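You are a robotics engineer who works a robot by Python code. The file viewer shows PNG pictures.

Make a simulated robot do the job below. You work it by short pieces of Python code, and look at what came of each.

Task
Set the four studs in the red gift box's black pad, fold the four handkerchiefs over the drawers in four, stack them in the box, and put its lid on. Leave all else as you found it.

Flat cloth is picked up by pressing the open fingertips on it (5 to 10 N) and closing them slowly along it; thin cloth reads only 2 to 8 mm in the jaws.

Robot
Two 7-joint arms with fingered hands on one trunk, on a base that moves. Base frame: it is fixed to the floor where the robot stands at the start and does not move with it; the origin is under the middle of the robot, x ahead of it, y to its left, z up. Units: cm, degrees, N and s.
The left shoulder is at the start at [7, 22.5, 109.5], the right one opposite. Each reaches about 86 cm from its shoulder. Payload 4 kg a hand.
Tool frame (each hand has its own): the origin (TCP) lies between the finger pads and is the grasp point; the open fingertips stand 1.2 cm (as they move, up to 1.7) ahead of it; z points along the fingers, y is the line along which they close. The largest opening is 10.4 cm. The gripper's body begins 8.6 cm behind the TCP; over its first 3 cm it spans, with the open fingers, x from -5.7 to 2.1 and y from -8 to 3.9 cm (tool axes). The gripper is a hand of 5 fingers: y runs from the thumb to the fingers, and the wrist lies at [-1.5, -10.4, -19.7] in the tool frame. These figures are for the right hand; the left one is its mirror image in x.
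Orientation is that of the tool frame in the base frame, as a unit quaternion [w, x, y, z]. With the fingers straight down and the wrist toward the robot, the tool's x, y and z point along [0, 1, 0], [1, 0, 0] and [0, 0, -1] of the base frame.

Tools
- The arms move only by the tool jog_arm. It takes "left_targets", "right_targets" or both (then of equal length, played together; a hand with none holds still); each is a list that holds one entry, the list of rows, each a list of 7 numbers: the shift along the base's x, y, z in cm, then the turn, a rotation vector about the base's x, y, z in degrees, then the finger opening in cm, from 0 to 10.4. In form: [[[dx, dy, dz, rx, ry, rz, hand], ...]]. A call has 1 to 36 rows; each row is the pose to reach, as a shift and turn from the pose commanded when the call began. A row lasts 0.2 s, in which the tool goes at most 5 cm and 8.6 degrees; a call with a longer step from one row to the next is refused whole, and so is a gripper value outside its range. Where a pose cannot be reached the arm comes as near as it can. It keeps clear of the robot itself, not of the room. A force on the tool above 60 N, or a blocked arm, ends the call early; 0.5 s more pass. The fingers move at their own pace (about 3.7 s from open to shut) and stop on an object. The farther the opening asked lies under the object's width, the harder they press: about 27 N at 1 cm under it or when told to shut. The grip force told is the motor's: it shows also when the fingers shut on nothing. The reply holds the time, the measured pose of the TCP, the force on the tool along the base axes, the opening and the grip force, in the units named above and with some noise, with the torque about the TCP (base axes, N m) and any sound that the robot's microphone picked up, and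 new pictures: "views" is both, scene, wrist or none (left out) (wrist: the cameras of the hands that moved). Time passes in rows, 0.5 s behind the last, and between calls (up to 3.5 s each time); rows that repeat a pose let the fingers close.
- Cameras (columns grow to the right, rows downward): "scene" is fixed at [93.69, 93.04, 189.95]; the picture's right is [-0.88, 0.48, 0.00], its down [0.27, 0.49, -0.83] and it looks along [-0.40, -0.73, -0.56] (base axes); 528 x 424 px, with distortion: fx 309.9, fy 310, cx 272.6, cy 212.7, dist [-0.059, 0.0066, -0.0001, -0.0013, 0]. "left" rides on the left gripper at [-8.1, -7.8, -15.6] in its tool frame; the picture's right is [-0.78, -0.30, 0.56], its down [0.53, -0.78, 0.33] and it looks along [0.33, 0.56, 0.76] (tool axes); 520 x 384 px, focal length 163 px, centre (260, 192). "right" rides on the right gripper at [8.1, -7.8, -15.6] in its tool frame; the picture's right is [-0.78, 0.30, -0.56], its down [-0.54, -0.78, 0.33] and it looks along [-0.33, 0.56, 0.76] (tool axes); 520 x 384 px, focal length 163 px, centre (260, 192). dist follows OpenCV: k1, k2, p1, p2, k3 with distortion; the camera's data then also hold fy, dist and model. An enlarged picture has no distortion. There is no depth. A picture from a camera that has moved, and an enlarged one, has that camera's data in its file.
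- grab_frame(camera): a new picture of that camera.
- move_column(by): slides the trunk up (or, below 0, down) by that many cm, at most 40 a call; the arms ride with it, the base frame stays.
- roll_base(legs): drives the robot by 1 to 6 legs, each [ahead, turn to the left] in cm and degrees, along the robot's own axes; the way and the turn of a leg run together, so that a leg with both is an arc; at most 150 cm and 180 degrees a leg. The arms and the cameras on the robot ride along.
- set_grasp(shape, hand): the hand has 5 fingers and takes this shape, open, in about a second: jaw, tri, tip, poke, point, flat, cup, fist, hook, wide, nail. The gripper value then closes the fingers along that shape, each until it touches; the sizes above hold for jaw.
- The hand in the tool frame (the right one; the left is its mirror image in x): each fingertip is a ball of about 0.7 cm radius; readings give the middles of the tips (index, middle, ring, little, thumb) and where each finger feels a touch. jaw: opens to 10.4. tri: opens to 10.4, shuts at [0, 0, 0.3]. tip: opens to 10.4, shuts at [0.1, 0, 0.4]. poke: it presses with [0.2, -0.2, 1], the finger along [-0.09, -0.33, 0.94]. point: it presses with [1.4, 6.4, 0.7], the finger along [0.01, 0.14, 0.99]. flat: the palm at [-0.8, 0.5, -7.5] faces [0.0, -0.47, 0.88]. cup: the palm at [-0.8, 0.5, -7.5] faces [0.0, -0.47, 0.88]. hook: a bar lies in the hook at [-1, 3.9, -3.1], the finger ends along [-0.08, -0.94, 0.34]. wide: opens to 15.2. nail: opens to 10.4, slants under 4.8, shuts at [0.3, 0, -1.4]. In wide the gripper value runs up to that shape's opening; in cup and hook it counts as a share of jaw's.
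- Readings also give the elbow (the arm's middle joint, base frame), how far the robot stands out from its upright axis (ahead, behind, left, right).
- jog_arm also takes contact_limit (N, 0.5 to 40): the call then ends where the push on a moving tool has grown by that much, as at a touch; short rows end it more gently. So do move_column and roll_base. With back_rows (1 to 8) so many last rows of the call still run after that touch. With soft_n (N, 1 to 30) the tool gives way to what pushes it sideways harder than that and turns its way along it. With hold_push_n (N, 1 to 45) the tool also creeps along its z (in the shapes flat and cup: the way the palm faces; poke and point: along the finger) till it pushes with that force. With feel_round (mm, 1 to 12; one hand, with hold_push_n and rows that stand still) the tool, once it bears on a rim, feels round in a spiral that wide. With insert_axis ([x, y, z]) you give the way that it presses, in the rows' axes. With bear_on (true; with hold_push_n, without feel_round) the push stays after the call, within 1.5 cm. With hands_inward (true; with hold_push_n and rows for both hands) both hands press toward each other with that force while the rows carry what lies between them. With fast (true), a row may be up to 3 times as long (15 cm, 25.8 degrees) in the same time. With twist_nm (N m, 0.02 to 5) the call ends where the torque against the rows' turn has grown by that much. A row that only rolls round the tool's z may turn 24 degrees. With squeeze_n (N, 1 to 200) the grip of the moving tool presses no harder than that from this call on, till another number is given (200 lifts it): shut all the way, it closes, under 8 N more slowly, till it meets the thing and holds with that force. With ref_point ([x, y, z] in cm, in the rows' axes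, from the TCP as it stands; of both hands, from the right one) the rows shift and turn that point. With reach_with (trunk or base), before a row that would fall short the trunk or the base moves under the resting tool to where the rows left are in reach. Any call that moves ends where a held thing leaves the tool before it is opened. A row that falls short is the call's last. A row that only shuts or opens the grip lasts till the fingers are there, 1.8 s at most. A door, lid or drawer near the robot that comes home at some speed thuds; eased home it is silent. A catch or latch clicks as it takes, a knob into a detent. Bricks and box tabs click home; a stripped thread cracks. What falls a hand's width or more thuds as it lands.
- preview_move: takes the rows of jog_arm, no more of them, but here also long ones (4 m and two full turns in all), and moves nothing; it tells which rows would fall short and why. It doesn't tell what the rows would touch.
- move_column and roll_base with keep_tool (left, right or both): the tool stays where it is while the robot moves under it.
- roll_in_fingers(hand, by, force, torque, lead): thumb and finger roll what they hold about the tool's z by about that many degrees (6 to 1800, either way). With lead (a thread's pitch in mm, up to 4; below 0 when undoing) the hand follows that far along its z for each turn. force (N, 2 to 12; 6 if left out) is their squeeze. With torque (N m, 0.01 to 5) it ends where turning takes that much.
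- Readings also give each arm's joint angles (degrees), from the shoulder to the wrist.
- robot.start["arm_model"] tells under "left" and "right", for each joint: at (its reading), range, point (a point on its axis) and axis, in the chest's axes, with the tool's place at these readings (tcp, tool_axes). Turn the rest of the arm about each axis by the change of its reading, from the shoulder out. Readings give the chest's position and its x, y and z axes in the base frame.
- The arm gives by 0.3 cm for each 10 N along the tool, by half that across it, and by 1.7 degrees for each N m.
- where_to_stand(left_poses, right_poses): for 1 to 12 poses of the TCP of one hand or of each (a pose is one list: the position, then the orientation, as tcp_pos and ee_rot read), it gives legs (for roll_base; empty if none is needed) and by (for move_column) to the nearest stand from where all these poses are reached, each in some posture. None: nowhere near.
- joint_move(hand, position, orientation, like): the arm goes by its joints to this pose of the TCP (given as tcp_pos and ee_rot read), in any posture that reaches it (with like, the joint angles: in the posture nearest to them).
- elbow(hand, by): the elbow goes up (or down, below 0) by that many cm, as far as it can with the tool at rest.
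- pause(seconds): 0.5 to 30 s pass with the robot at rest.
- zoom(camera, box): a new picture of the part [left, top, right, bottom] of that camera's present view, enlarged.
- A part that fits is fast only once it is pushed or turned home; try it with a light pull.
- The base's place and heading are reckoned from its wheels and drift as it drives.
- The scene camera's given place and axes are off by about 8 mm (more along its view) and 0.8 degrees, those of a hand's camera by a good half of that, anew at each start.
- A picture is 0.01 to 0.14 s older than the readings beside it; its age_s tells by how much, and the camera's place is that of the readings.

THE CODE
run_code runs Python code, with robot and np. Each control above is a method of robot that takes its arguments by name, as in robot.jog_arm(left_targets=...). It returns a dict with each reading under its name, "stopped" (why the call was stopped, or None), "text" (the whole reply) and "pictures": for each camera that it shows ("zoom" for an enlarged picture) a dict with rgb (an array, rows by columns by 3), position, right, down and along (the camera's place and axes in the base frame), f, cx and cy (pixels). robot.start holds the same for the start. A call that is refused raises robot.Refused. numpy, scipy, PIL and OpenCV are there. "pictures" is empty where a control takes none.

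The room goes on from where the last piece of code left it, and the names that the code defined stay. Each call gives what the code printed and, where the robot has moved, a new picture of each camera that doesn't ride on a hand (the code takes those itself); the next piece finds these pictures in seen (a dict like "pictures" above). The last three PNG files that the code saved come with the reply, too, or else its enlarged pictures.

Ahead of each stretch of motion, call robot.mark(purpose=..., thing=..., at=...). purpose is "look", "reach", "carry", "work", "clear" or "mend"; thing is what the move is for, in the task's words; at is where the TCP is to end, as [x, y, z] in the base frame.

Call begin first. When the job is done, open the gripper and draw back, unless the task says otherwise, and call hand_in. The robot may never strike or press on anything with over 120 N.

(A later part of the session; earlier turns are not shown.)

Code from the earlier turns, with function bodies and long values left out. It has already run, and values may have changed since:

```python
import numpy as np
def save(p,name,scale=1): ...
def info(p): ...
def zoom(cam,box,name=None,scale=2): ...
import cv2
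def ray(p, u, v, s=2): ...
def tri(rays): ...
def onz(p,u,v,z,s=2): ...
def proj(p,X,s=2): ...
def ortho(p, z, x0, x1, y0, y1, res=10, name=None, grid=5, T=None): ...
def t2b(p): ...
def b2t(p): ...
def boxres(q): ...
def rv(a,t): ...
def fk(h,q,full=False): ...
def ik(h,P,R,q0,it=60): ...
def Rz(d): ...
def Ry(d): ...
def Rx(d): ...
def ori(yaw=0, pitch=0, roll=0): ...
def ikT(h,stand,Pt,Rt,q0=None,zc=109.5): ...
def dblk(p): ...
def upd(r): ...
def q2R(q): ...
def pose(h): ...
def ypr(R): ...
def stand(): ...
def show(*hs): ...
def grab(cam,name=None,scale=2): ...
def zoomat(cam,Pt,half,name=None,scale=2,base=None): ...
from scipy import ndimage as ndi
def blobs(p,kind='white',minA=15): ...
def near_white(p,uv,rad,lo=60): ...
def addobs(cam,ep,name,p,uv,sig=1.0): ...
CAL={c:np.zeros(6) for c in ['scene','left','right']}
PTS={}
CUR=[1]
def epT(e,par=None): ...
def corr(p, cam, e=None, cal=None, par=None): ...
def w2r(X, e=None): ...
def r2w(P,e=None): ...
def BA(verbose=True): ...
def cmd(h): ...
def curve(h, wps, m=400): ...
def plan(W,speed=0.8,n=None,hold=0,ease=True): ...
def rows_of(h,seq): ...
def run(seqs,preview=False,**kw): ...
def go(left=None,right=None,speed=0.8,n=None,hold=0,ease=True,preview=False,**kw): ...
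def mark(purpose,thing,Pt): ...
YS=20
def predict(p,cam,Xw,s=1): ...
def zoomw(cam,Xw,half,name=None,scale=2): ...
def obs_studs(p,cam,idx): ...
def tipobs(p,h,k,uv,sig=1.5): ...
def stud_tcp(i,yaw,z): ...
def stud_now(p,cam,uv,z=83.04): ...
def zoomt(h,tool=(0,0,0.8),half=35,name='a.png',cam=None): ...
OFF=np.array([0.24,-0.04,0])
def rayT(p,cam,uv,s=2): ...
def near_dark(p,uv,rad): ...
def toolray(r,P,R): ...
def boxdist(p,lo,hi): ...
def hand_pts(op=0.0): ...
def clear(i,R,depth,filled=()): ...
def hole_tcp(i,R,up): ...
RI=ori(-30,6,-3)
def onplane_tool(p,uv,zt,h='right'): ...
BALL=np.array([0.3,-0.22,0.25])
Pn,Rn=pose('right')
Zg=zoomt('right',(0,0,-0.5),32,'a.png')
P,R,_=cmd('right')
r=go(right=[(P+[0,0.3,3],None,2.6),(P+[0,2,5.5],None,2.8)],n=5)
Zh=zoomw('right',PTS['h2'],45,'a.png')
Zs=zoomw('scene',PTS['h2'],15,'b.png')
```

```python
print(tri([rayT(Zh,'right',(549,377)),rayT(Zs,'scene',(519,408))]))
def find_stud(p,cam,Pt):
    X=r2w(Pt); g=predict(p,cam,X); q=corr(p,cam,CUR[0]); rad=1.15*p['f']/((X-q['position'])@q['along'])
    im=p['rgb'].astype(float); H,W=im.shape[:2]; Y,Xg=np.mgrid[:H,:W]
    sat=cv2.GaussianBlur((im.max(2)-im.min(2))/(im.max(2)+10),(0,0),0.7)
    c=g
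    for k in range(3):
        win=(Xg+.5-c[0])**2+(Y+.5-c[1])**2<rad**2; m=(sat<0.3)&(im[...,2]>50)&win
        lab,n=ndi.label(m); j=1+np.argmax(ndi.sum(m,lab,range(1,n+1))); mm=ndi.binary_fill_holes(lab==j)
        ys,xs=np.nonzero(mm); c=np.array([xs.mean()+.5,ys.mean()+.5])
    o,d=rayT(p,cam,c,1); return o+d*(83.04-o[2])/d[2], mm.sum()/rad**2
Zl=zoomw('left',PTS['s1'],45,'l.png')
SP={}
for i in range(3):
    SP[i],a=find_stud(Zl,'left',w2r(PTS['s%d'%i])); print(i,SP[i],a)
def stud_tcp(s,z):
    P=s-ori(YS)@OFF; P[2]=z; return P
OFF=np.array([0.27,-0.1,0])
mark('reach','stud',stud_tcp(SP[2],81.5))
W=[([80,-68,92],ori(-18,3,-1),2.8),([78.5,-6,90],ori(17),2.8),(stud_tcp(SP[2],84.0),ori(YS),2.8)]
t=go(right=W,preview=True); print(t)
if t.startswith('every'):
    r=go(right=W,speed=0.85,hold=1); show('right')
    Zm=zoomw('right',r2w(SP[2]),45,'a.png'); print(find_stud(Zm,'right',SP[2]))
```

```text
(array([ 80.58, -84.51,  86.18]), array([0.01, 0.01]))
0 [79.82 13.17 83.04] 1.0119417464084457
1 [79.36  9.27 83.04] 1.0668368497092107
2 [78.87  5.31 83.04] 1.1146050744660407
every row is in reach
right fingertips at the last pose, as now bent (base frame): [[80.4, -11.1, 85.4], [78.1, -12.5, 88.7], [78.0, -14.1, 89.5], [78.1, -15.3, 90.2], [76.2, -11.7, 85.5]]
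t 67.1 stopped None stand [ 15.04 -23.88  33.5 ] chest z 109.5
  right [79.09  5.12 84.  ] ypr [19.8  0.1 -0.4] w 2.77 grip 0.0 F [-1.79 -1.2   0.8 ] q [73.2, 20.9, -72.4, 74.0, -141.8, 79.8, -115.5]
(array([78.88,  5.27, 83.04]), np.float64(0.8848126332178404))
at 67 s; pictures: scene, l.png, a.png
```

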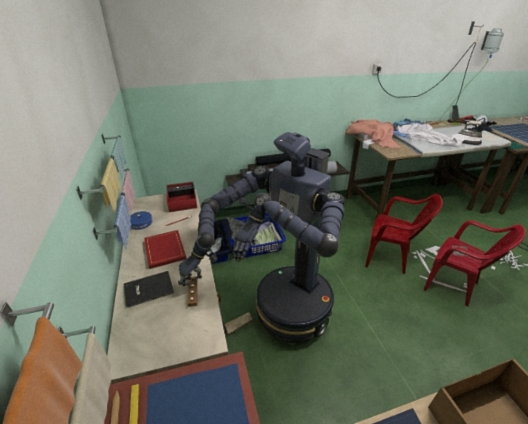

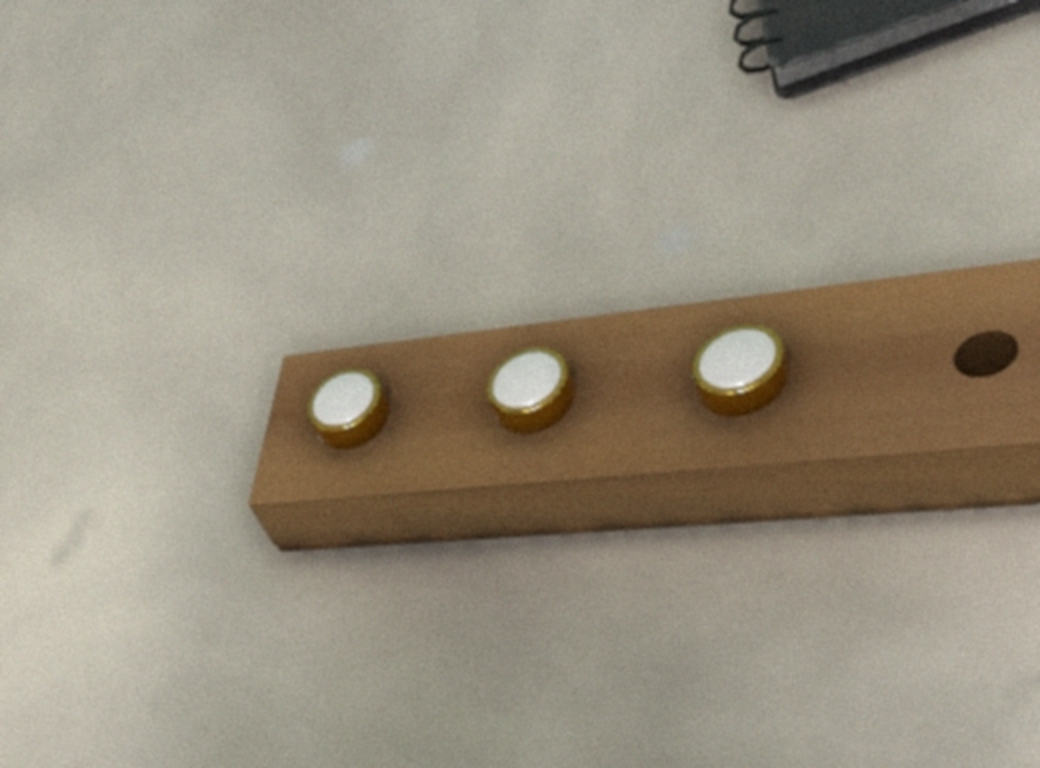

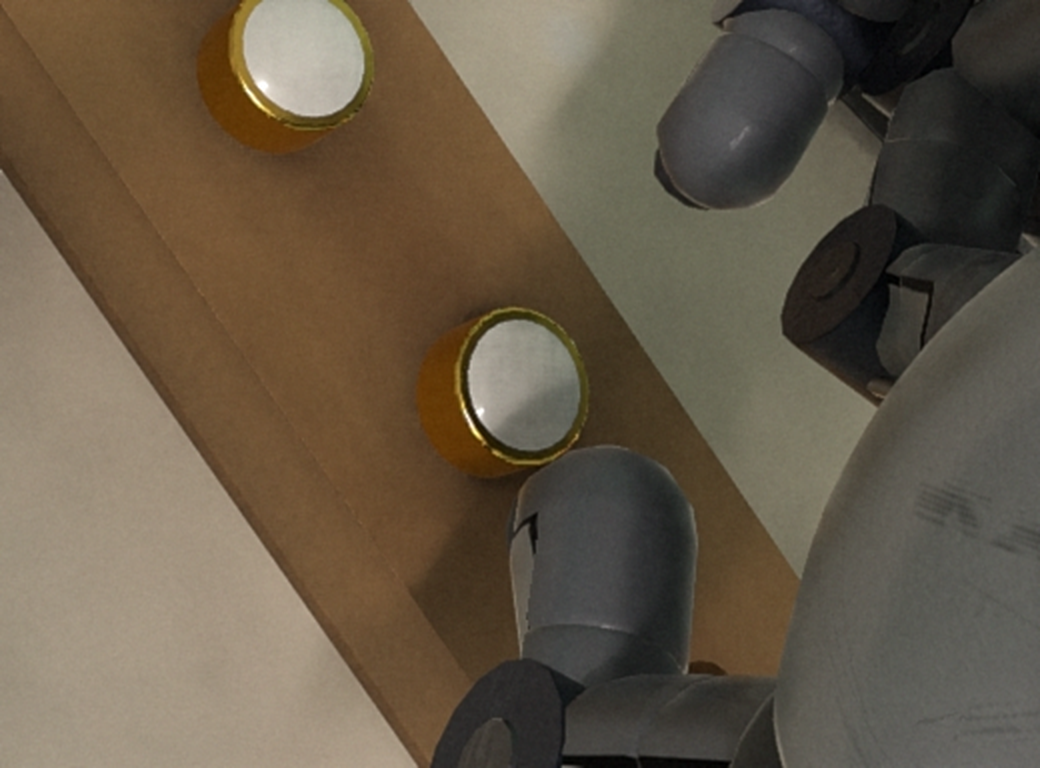

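```python
OFF=np.array([0.24,-0.06,0])
def pick_stud(s,dest):
    r=go(right=[(stud_tcp(s,81.62),ori(YS),2.8)],n=5); 
    for k in range(2):
        r=go(right=[(None,None,2.8)],n=1,hold=4,hold_push_n=3); show('right'); print(r.get('right_touch'))
        if r.get('right_touch'): break
    else: return False
    r=go(right=[(None,None,0)],n=1,hold=3,hold_push_n=3,squeeze_n=5); show('right'); print(r['right_fingertips'],r.get('right_touch'))
    if r['stopped'] or r['right_width']<0.8: return False
    P,R=pose('right'); mark('carry','stud',dest)
    r=go(right=[(P+[0,0,3.2],ori(YS),0)],n=4,ease=False); show('right'); print(r['right_fingertips'],r.get('right_touch'))
    return not r['stopped'] and r['right_width']>0.8
R3=ori(-45,20,0)
print(pick_stud(np.array([78.88,5.28,83.04]),hole_tcp(3,R3,-.15)))
Zg=zoomt('right',(0,0,-0.5),32,'a.png'); Zs=zoomt('right',(0,0,0),12,'b.png','scene')
```

```text
t 69.5 stopped None stand [ 15.04 -23.88  33.5 ] chest z 109.51
  right [79.08  5.1  81.54] ypr [19.8  0.3 -0.3] w 2.77 grip 0.1 F [-0.86  1.15  3.  ] q [71.3, 20.8, -73.6, 73.1, -143.2, 77.3, -114.4]
[[0.58, 1.74, -0.7], None, None, None, None]
t 71.4 stopped None stand [ 15.04 -23.88  33.5 ] chest z 109.51
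  right [79.05  5.13 81.53] ypr [19.8  0.3 -0.3] w 1.15 grip 4.6 F [-0.85  0.64  3.  ] q [71.2, 20.8, -73.6, 73.1, -143.3, 77.2, -114.3]
[[0.27, 1.18, -1.43], [-0.83, -0.42, -5.56], [-2.53, -0.72, -6.2], [-3.61, -0.65, -6.82], [0.33, -1.4, -1.49]] [[0.43, 0.98, -1.24], None, None, None, [0.19, -0.91, -1.46]]
t 72.6 stopped None stand [ 15.04 -23.88  33.5 ] chest z 109.5
  right [79.1   5.1  84.63] ypr [20.3 -0.2 -0.2] w 1.11 grip 4.7 F [-1.3   0.34 -1.  ] q [74.0, 21.3, -72.5, 74.1, -140.4, 79.7, -116.1]
[[0.27, 1.18, -1.43], [-0.87, -0.32, -5.59], [-2.56, -0.62, -6.4], [-3.68, -0.64, -7.02], [0.33, -1.4, -1.49]] [[0.34, 0.77, -1.41], None, None, None, [0.2, -0.75, -1.53]]
True
at 73 s; pictures: scene, a.png, b.png
```

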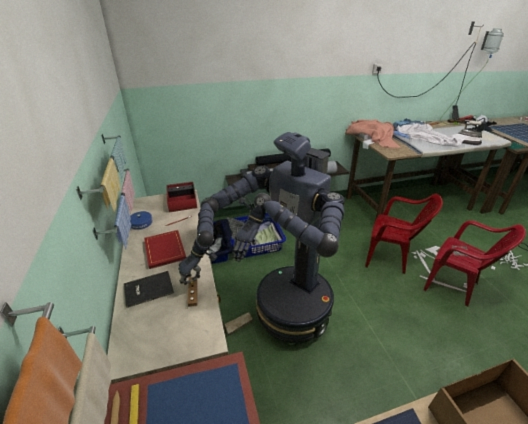

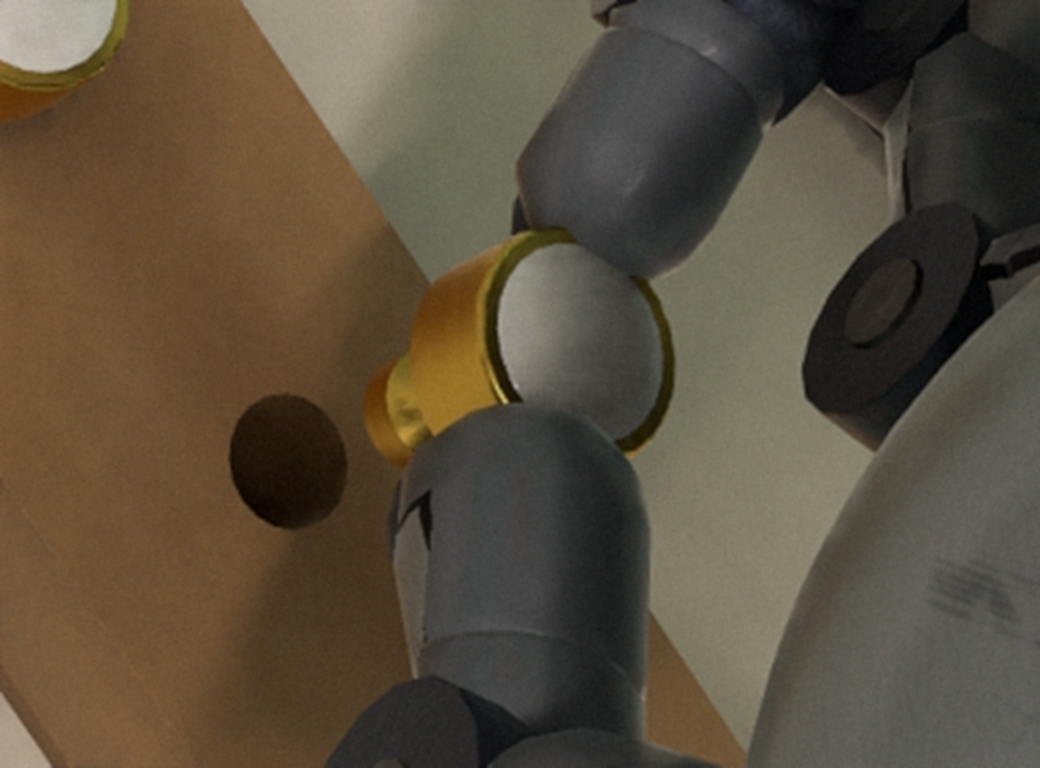

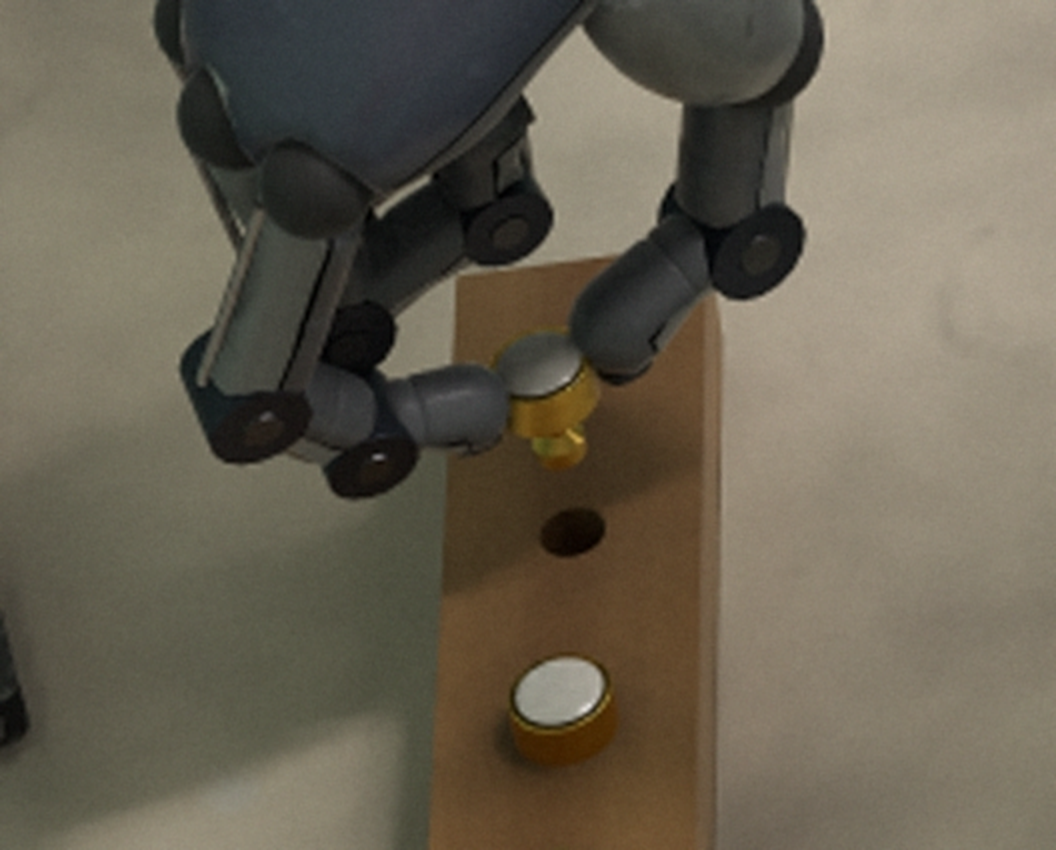

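```python
def inhand(pairs):
    Pn,Rn=pose('right'); out=[]
    for a,b in pairs:
        X,e=tri([rayT(Zg,'right',a),rayT(Zs,'scene',b)]); out.append(Rn.T@(X-Pn)); print(X,out[-1],e)
    return out
o=inhand([((416,412),(559,446)),((579,346),(539,364)),((288,461),(573,531))])
BALL=o[0]
for y,p,ro in [(-45,20,0),(-45,18,0),(-45,16,0),(-40,18,0),(-48,19,-5)]: print(y,p,ro,[round(float(clear(3,ori(y,p,ro),d,[2])),2) for d in(0,.1,.2,.3)])
W=[([78.5,-5,89.5],ori(14,2),0),(hole_tcp(3,R3,7)+[-1,14,0],ori(-36,16),0),(hole_tcp(3,R3,2.6),R3,0)]
t=go(right=W+[(hole_tcp(3,R3,-.2),R3,0)],preview=True); print(t)
if t.startswith('every'):
    r=go(right=W,speed=0.7,hold=1); show('right'); print(r.get('right_touch'))
    Zg=zoomt('right',(0,-.3,1),36,'a.png'); Zs=zoomt('right',(0,0,1),12,'b.png','scene')
```

```text
[78.85  5.27 84.19] [ 0.24 -0.18  0.44] [0. 0.]
[78.91  5.29 86.07] [ 0.24 -0.12 -1.45] [0.02 0.02]
[78.91  5.22 82.26] [ 0.18 -0.13  2.37] [0.01 0.01]
-45 20 0 [0.37, 0.27, 0.17, 0.07]
-45 18 0 [0.29, 0.21, 0.13, 0.05]
-45 16 0 [0.17, 0.08, 0.01, -0.07]
-40 18 0 [0.21, 0.12, 0.03, -0.05]
-48 19 -5 [0.32, 0.24, 0.16, 0.08]
every row is in reach
right fingertips at the last pose, as now bent (base frame): [[65.5, -101.1, 87.2], [63.0, -99.3, 90.7], [61.3, -99.8, 91.3], [60.2, -100.3, 91.9], [64.2, -99.0, 86.4]]
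t 78.7 stopped None stand [ 15.04 -23.88  33.5 ] chest z 109.52
  right [ 84.6  -84.92  88.24] ypr [-44.7  19.8  -0.1] w 1.15 grip 5.4 F [-0.36  2.17 -1.3 ] q [63.0, 111.5, -89.9, 76.1, -136.6, 36.9, -98.1]
[[0.43, 0.75, -1.4], None, None, None, [0.18, -0.88, -1.46]]
at 79 s; pictures: scene, a.png, b.png
```

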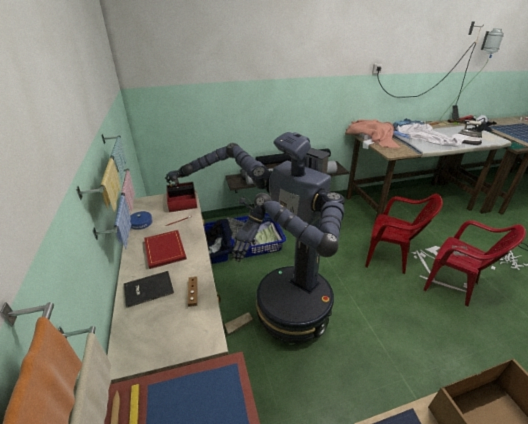

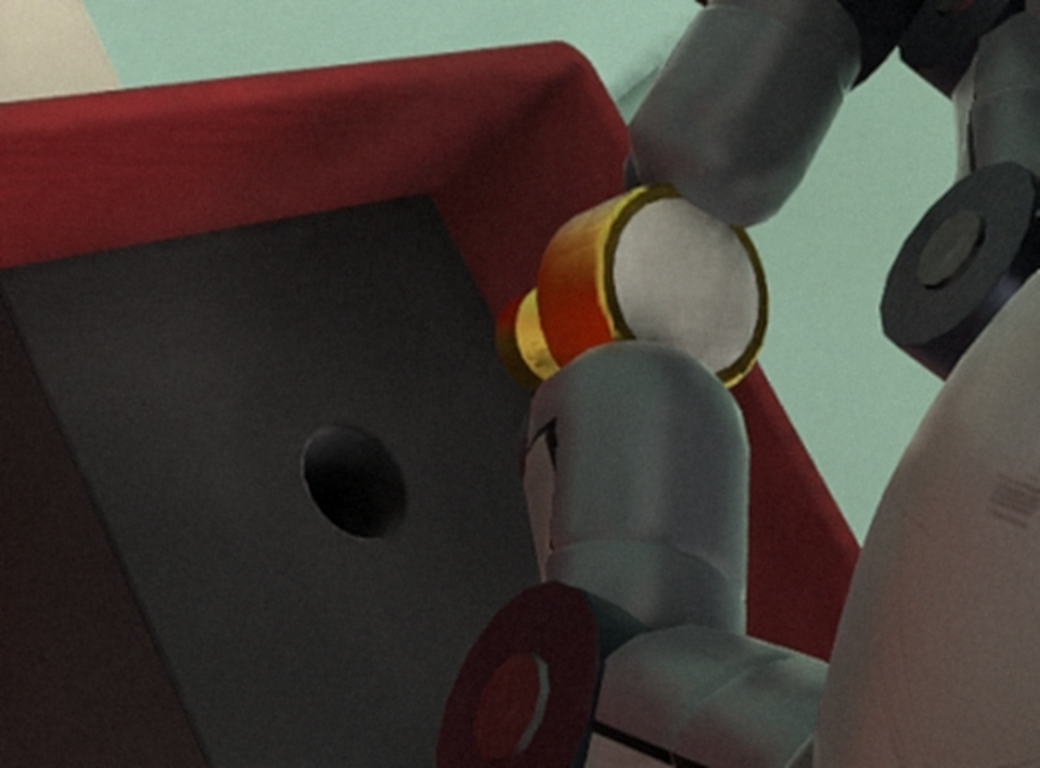

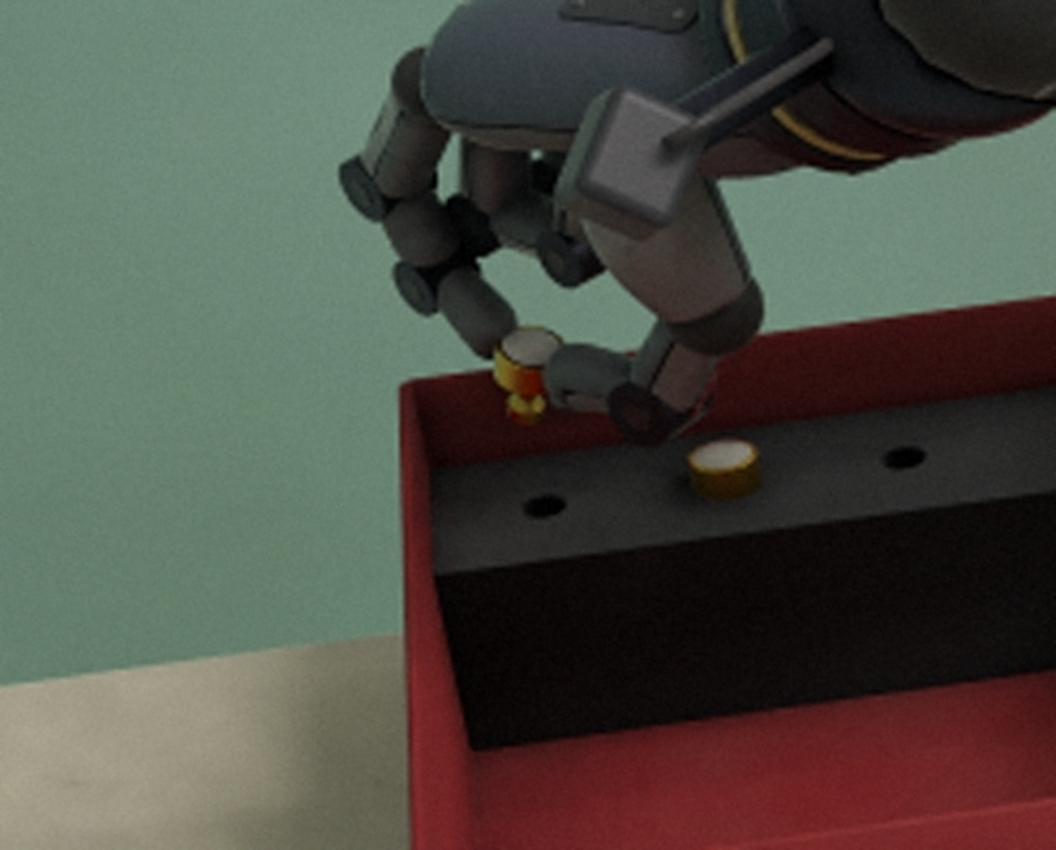

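```python
o=inhand([((544,338),(525,406)),((686,286),(529,347)),((355,481),(544,506))])
print(onplane_tool(Zg,(544,338),0.44)); oo,dd=rayT(Zg,'right',(355,481)); print(oo+dd*(85.33-oo[2])/dd[2], w2r(PTS['h3']))
```

```text
[ 84.71 -84.35  88.14] [ 0.48 -0.34 -0.01] [0.01 0.01]
[ 84.34 -84.23  89.68] [ 0.3  -0.15 -1.58] [0.03 0.03]
[ 84.77 -84.53  85.4 ] [ 0.4  -1.11  2.62] [0. 0.]
[ 0.26 -0.13  0.44]
[ 84.79 -84.6   85.33] [ 84.76 -84.66  85.32]
at 79 s; pictures: none, as the robot has not moved
```

```python
BALL=np.array([0.28,-0.17,0.38])
Hh=np.array([84.78,-84.61,85.33])
r=go(right=[(Hh+[0,0,-0.3]-R3@BALL,R3,0)],n=8,contact_limit=5); show('right'); print(r['right_fingertips'],r.get('right_touch'))
Pn,Rn=pose('right'); print('ball',Pn+Rn@BALL)
Zg=zoomt('right',(0,0,-0.5),32,'a.png'); Zs=zoomt('right',(0,0,-1),12,'b.png','scene')
```

```text
t 80.7 stopped None stand [ 15.04 -23.88  33.5 ] chest z 109.52
  right [ 84.6  -84.92  85.37] ypr [-44.8  19.8  -0.1] w 1.15 grip 4.6 F [-0.89  1.75  0.8 ] q [63.2, 109.5, -94.7, 74.7, -140.8, 34.5, -91.5]
[[0.44, 1.14, -1.38], [-0.87, -0.32, -5.59], [-2.47, -0.43, -6.4], [-3.68, -0.64, -7.02], [0.26, -1.41, -1.49]] [[0.42, 0.73, -1.36], None, None, None, [0.26, -0.89, -1.46]]
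ball [ 84.78 -84.7   84.95]
at 81 s; pictures: scene, a.png, b.png
```

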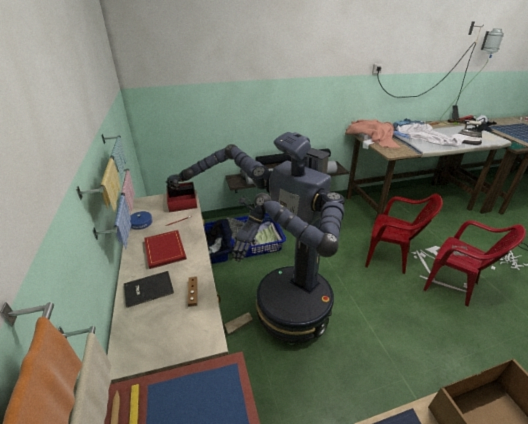

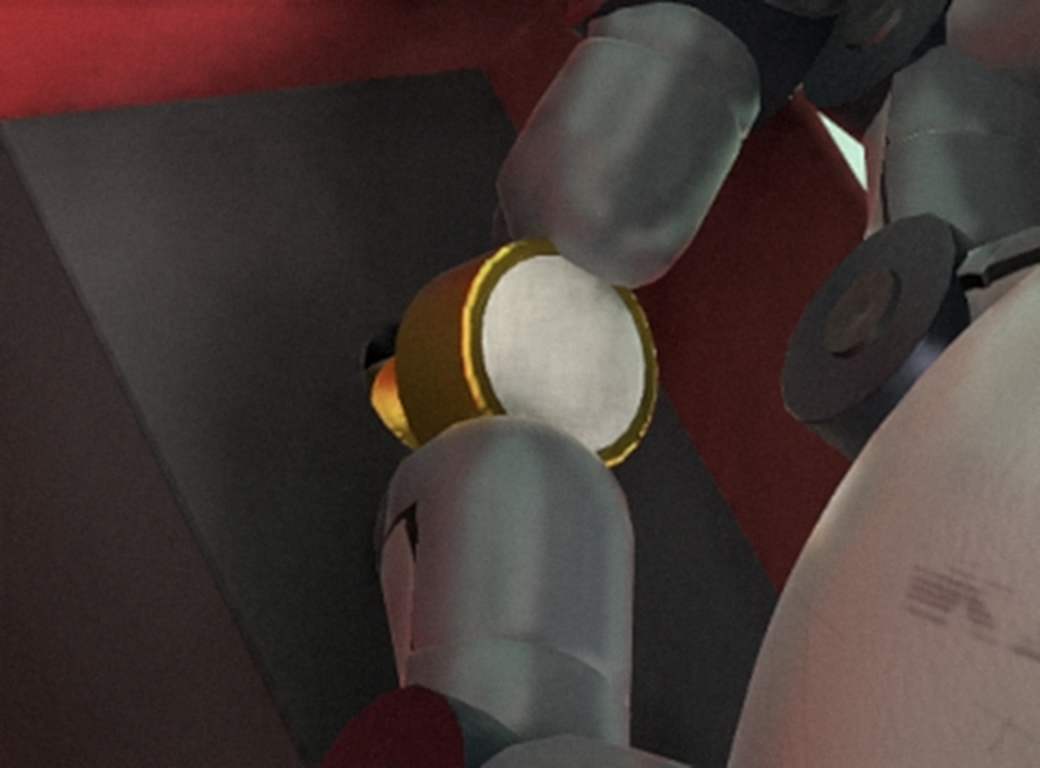

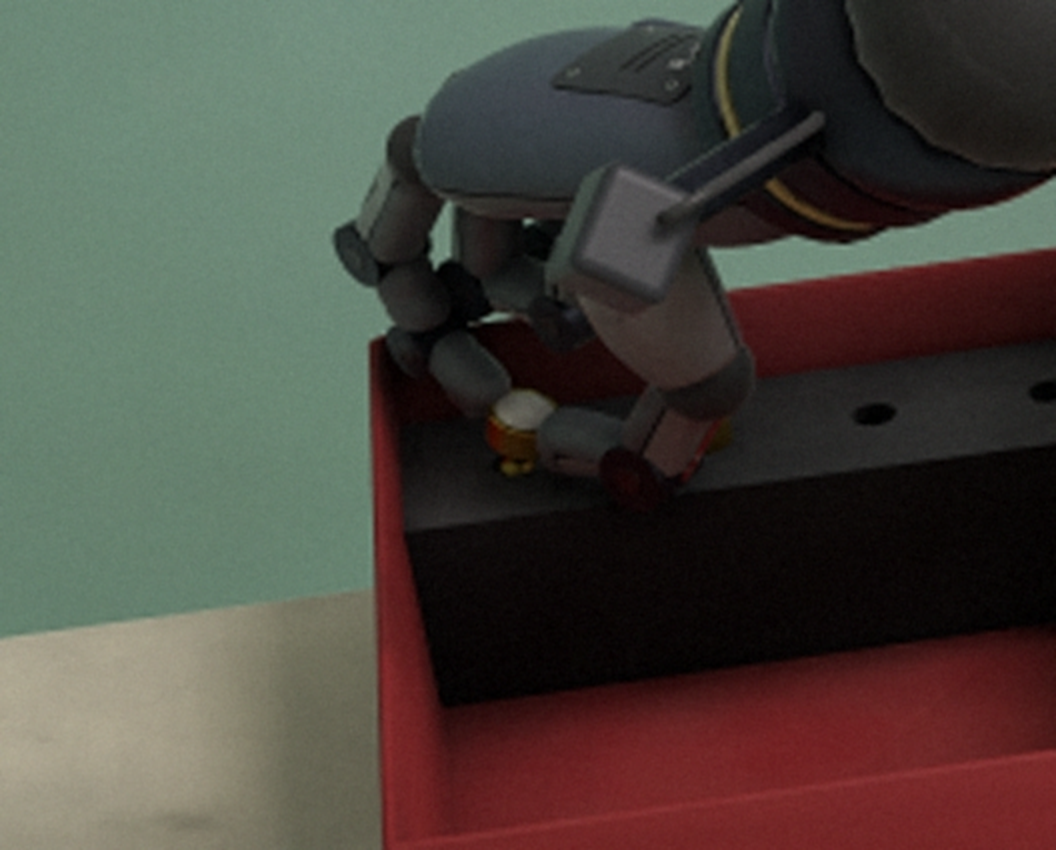

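```python
def release_stud(i):
    P,R,_=cmd('right')
    mark('clear','stud',P+[0,1,5])
    r=go(right=[(None,None,2.3)],n=1,hold=1); show('right'); print(r.get('right_touch'))
    r=go(right=[(P+[0,0.1,3],None,2.4),(P+[-.3,1.5,5.5],None,2.8)],n=5); show('right')
    global Zh,Zs
    Zh=zoomw('right',PTS['h%d'%i],45,'a.png'); Zs=zoomw('scene',PTS['h2'],15,'b.png')
release_stud(3)
```

```text
t 82.1 stopped None stand [ 15.04 -23.88  33.5 ] chest z 109.52
  right [ 84.6  -84.89  85.43] ypr [-44.7  19.7  -0.1] w 2.41 grip 0.0 F [0.13 1.77 2.9 ] q [63.1, 109.4, -94.5, 74.6, -140.4, 34.6, -91.8]
[None, None, None, None, [-0.12, -3.86, -1.15]]
t 83.5 stopped None stand [ 15.04 -23.88  33.5 ] chest z 109.45
  right [ 84.33 -83.38  90.84] ypr [-44.7  19.8  -0.2] w 2.74 grip 0.1 F [-1.35 -1.31 -1.9 ] q [62.6, 113.9, -85.0, 80.6, -135.3, 41.7, -100.6]
at 83 s; pictures: scene, a.png, b.png
```

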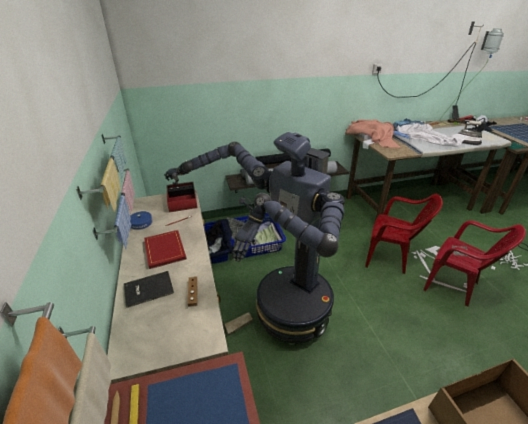

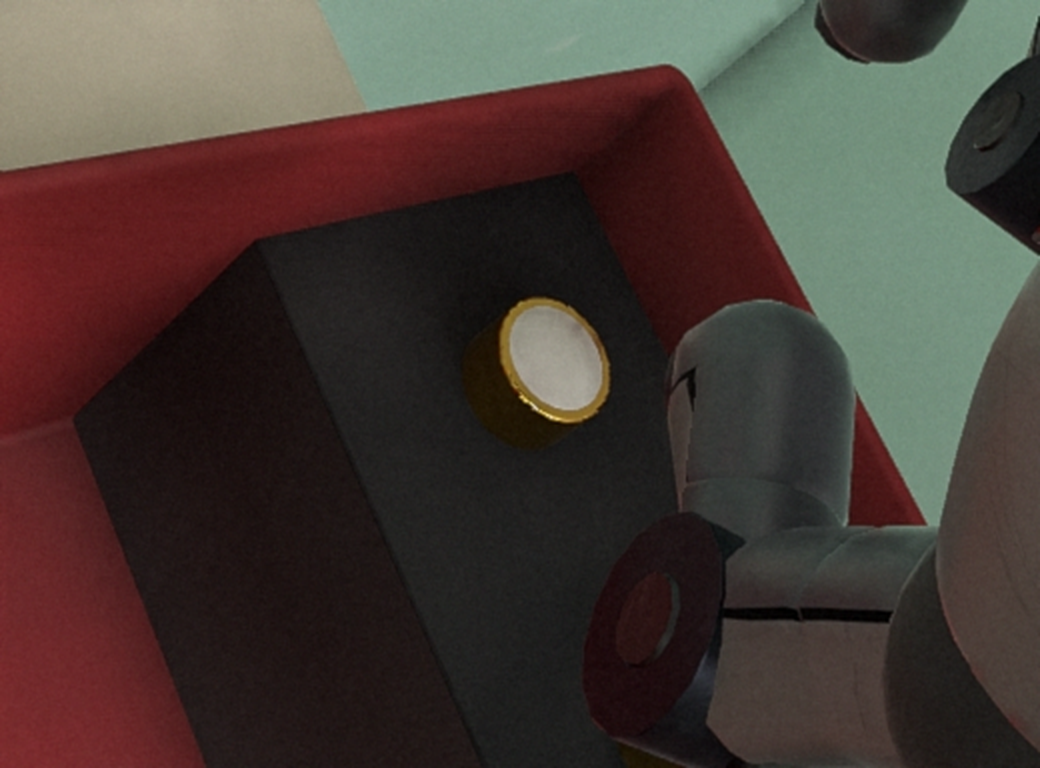

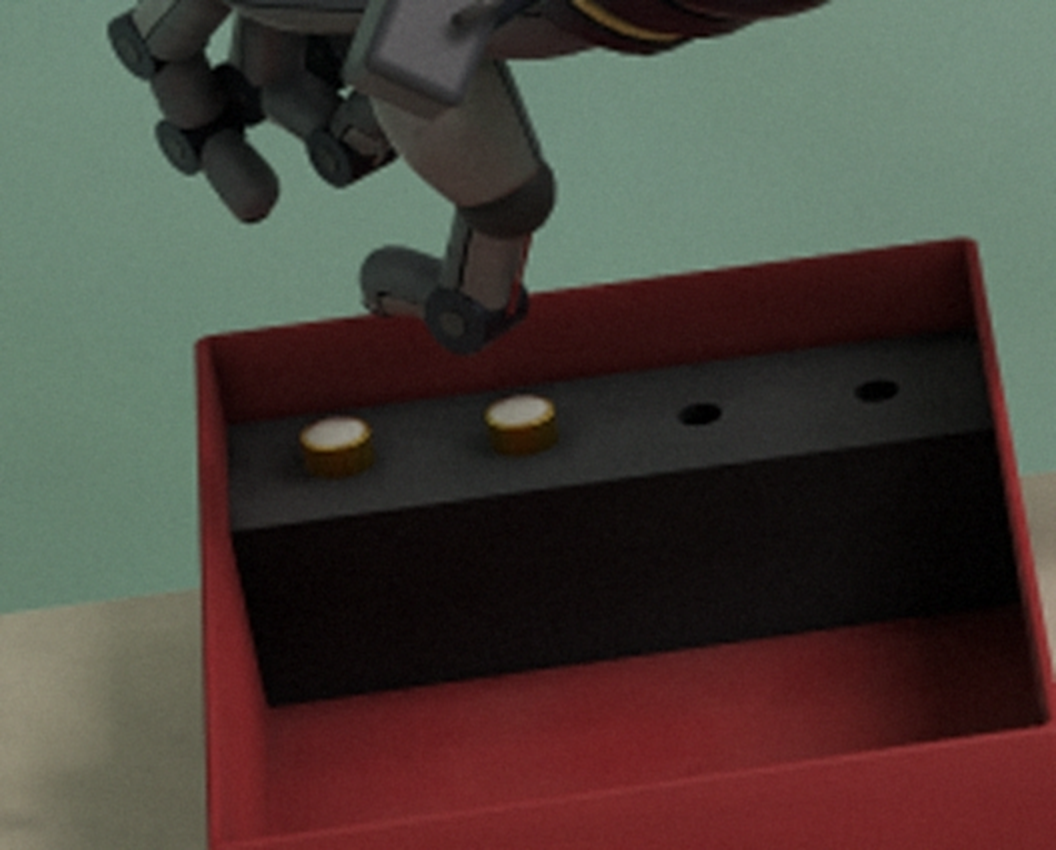

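```python
Zl=zoomw('left',PTS['s1'],45)
for i in range(2):
    SP[i],a=find_stud(Zl,'left',SP[i]); print(i,SP[i],a)
def fetch(i,dest):
    mark('reach','stud',stud_tcp(SP[i],81.5))
    P,R,_=cmd('right'); y=ypr(R)
    W=[([P[0]-1,-68,92.5],ori(y[0]*0.75,y[1]*.75,y[2]*.75),2.8),([78.8,SP[i][1]-10,90],ori(17),2.8),(stud_tcp(SP[i],83.6),ori(YS),2.8)]
    t=go(right=W+[(stud_tcp(SP[i],81.5),None,None)],preview=True); print(t)
    if not t.startswith('every'): return False
    r=go(right=W,speed=0.85); show('right')
    if r['stopped']: return False
    Zm=zoomw('right',r2w(SP[i]),45,'c.png'); s,a=find_stud(Zm,'right',SP[i]); print(s,a)
    if np.linalg.norm(s-SP[i])>0.25: return False
    return pick_stud(s,dest)
R0=ori(-70,21,-8)
print(fetch(1,hole_tcp(0,R0,0)))
Zg=zoomt('right',(0,0,-0.5),32,'a.png'); Zs=zoomt('right',(0,0,0),12,'b.png','scene')
```

```text
0 [79.82 13.16 83.04] 1.0150169867510874
1 [79.35  9.26 83.04] 1.0686994779734522
every row is in reach
right fingertips at the last pose, as now bent (base frame): [[81.7, -7.4, 82.7], [79.3, -8.7, 86.2], [79.3, -10.4, 87.0], [79.3, -11.5, 87.6], [77.4, -8.0, 82.9]]
t 88.8 stopped None stand [ 15.04 -23.88  33.5 ] chest z 109.6
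  right [79.46  9.07 83.45] ypr [20.1 -0.2  0.1] w 2.74 grip 0.0 F [-1.1  -0.13  0.6 ] q [74.8, 13.5, -73.5, 62.5, -141.1, 75.8, -117.5]
[79.34  9.22 83.04] 0.8756091765472043
t 91.2 stopped None stand [ 15.04 -23.88  33.5 ] chest z 109.6
  right [79.5   8.99 81.57] ypr [20.  -0.1  0.2] w 2.77 grip 0.1 F [-1.75 -0.89  3.8 ] q [73.3, 13.5, -74.4, 61.8, -142.1, 73.8, -116.6]
[[0.65, 1.73, -0.68], None, None, None, None]
t 93.1 stopped None stand [ 15.04 -23.88  33.5 ] chest z 109.6
  right [79.49  9.   81.55] ypr [20.  -0.1  0.2] w 1.07 grip 5.2 F [-1.07  0.69  2.7 ] q [73.3, 13.5, -74.4, 61.8, -142.1, 73.8, -116.6]
[[0.31, 1.1, -1.51], [-0.78, -0.29, -5.42], [-2.47, -0.74, -6.34], [-3.62, -0.7, -6.72], [0.32, -1.51, -1.49]] [[0.4, 1.0, -1.16], None, None, None, [0.2, -0.87, -1.5]]
t 94.3 stopped None stand [ 15.04 -23.88  33.5 ] chest z 109.6
  right [79.53  8.99 84.69] ypr [20.  -0.1  0.2] w 1.04 grip 5.0 F [-0.34 -0.79 -0.8 ] q [76.0, 14.0, -73.7, 63.2, -140.1, 76.7, -117.5]
[[0.27, 1.21, -1.28], [-0.85, -0.23, -5.67], [-2.45, -0.49, -6.38], [-3.55, -0.75, -6.86], [0.32, -1.51, -1.49]] [[0.26, 0.65, -1.25], None, None, None, [0.21, -0.91, -1.55]]
True
at 94 s; pictures: scene, c.png, a.png, b.png
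```

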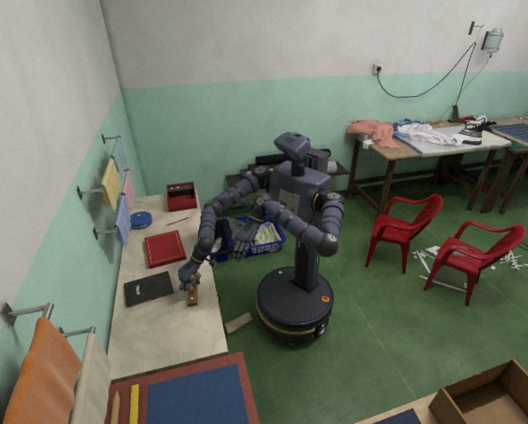

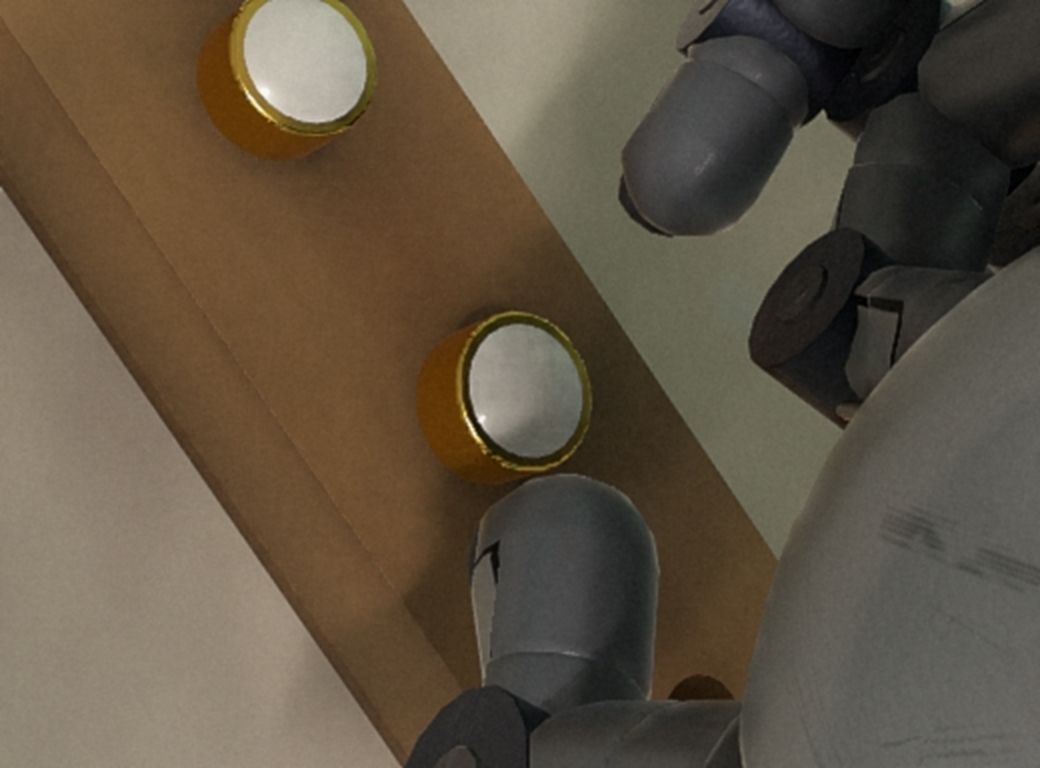

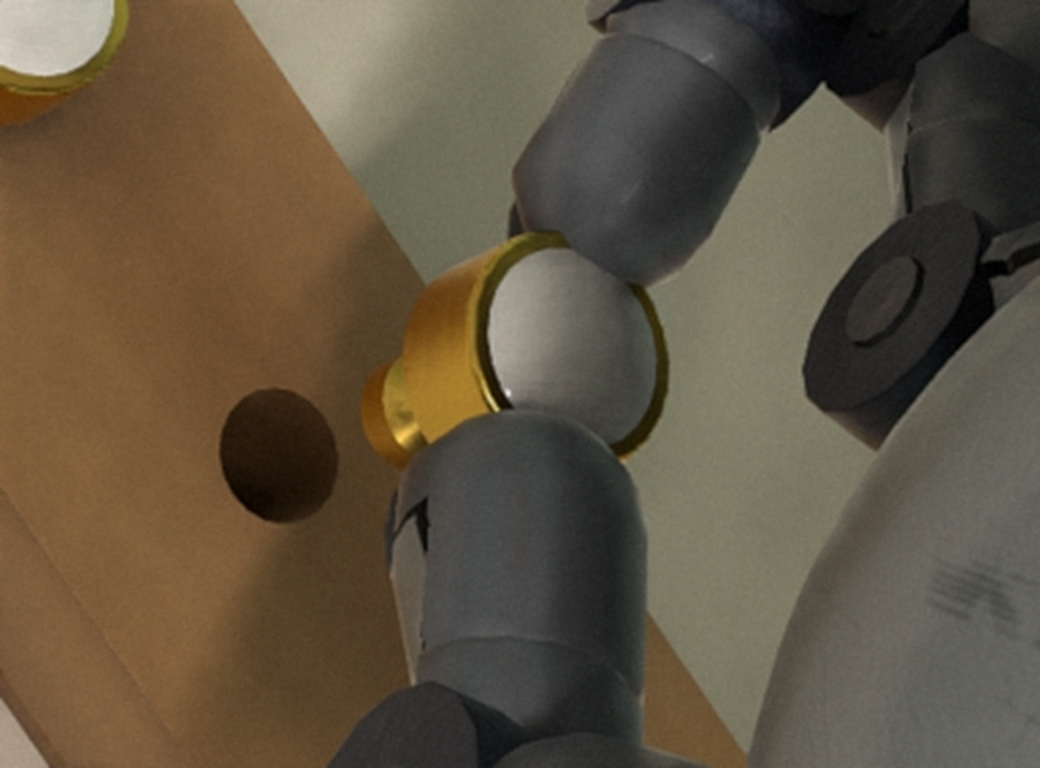

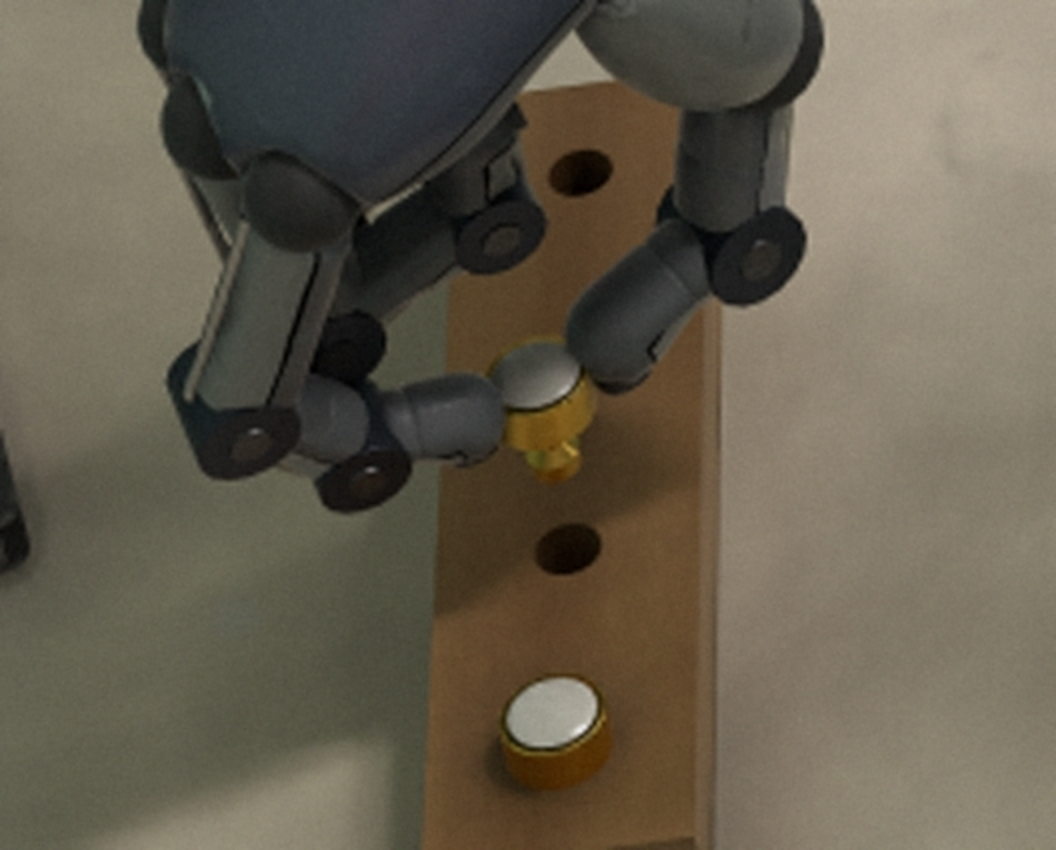

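```python
o=inhand([((413,414),(554,458)),((571,351),(536,376)),((279,455),(568,548))])
BALL=np.array([0.28,-0.18,0.38])
for y,p,ro in [(-70,21,-8),(-75,22,0),(-75,22,-5),(-70,22,-10),(-65,21,-15),(-60,20,-20),(-75,24,-5)]: print(y,p,ro,[round(float(clear(0,ori(y,p,ro),d,[2])),2) for d in(0,.1,.2,.3)])
R0=ori(-70,22,-10)
W=[([78.5,-1,89.5],ori(12,2),0),(hole_tcp(0,R0,7)+[2,14,0],ori(-57,18,-8),0),(hole_tcp(0,R0,2.8),R0,0)]
t=go(right=W+[(hole_tcp(0,R0,-.2),R0,0)],preview=True); print(t)
if t.startswith('every'):
    r=go(right=W,speed=0.7,hold=1); show('right'); print(r.get('right_touch'))
    Zg=zoomt('right',(0,-.3,1),36,'a.png'); Zs=zoomt('right',(0,0,1),12,'b.png','scene')
```

```text
[79.27  9.16 84.22] [ 0.25 -0.19  0.47] [0. 0.]
[79.29  9.19 86.09] [ 0.27 -0.16 -1.4 ] [0.03 0.03]
[79.33  9.19 82.27] [ 0.25 -0.11  2.42] [0. 0.]
-70 21 -8 [0.21, 0.12, 0.04, -0.05]
-75 22 0 [0.21, 0.12, 0.04, -0.05]
-75 22 -5 [0.23, 0.14, 0.05, -0.04]
-70 22 -10 [0.24, 0.14, 0.04, -0.06]
-65 21 -15 [0.23, 0.16, 0.06, -0.04]
-60 20 -20 [0.06, 0.06, 0.05, -0.05]
-75 24 -5 [0.18, 0.08, -0.02, -0.12]
every row is in reach
right fingertips at the last pose, as now bent (base frame): [[53.5, -98.5, 87.0], [52.8, -95.5, 90.7], [51.2, -95.2, 91.5], [50.1, -94.9, 92.1], [53.2, -96.0, 86.2]]
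t 100.7 stopped None stand [ 15.04 -23.88  33.5 ] chest z 109.52
  right [ 72.3  -84.75  88.47] ypr [-69.7  21.8 -10.2] w 1.04 grip 5.0 F [-1.02 -0.01  0.2 ] q [64.8, 117.4, -91.0, 94.9, -142.2, 76.5, -80.9]
[[0.33, 0.71, -1.29], None, None, None, [0.17, -0.9, -1.45]]
at 101 s; pictures: scene, a.png, b.png
```

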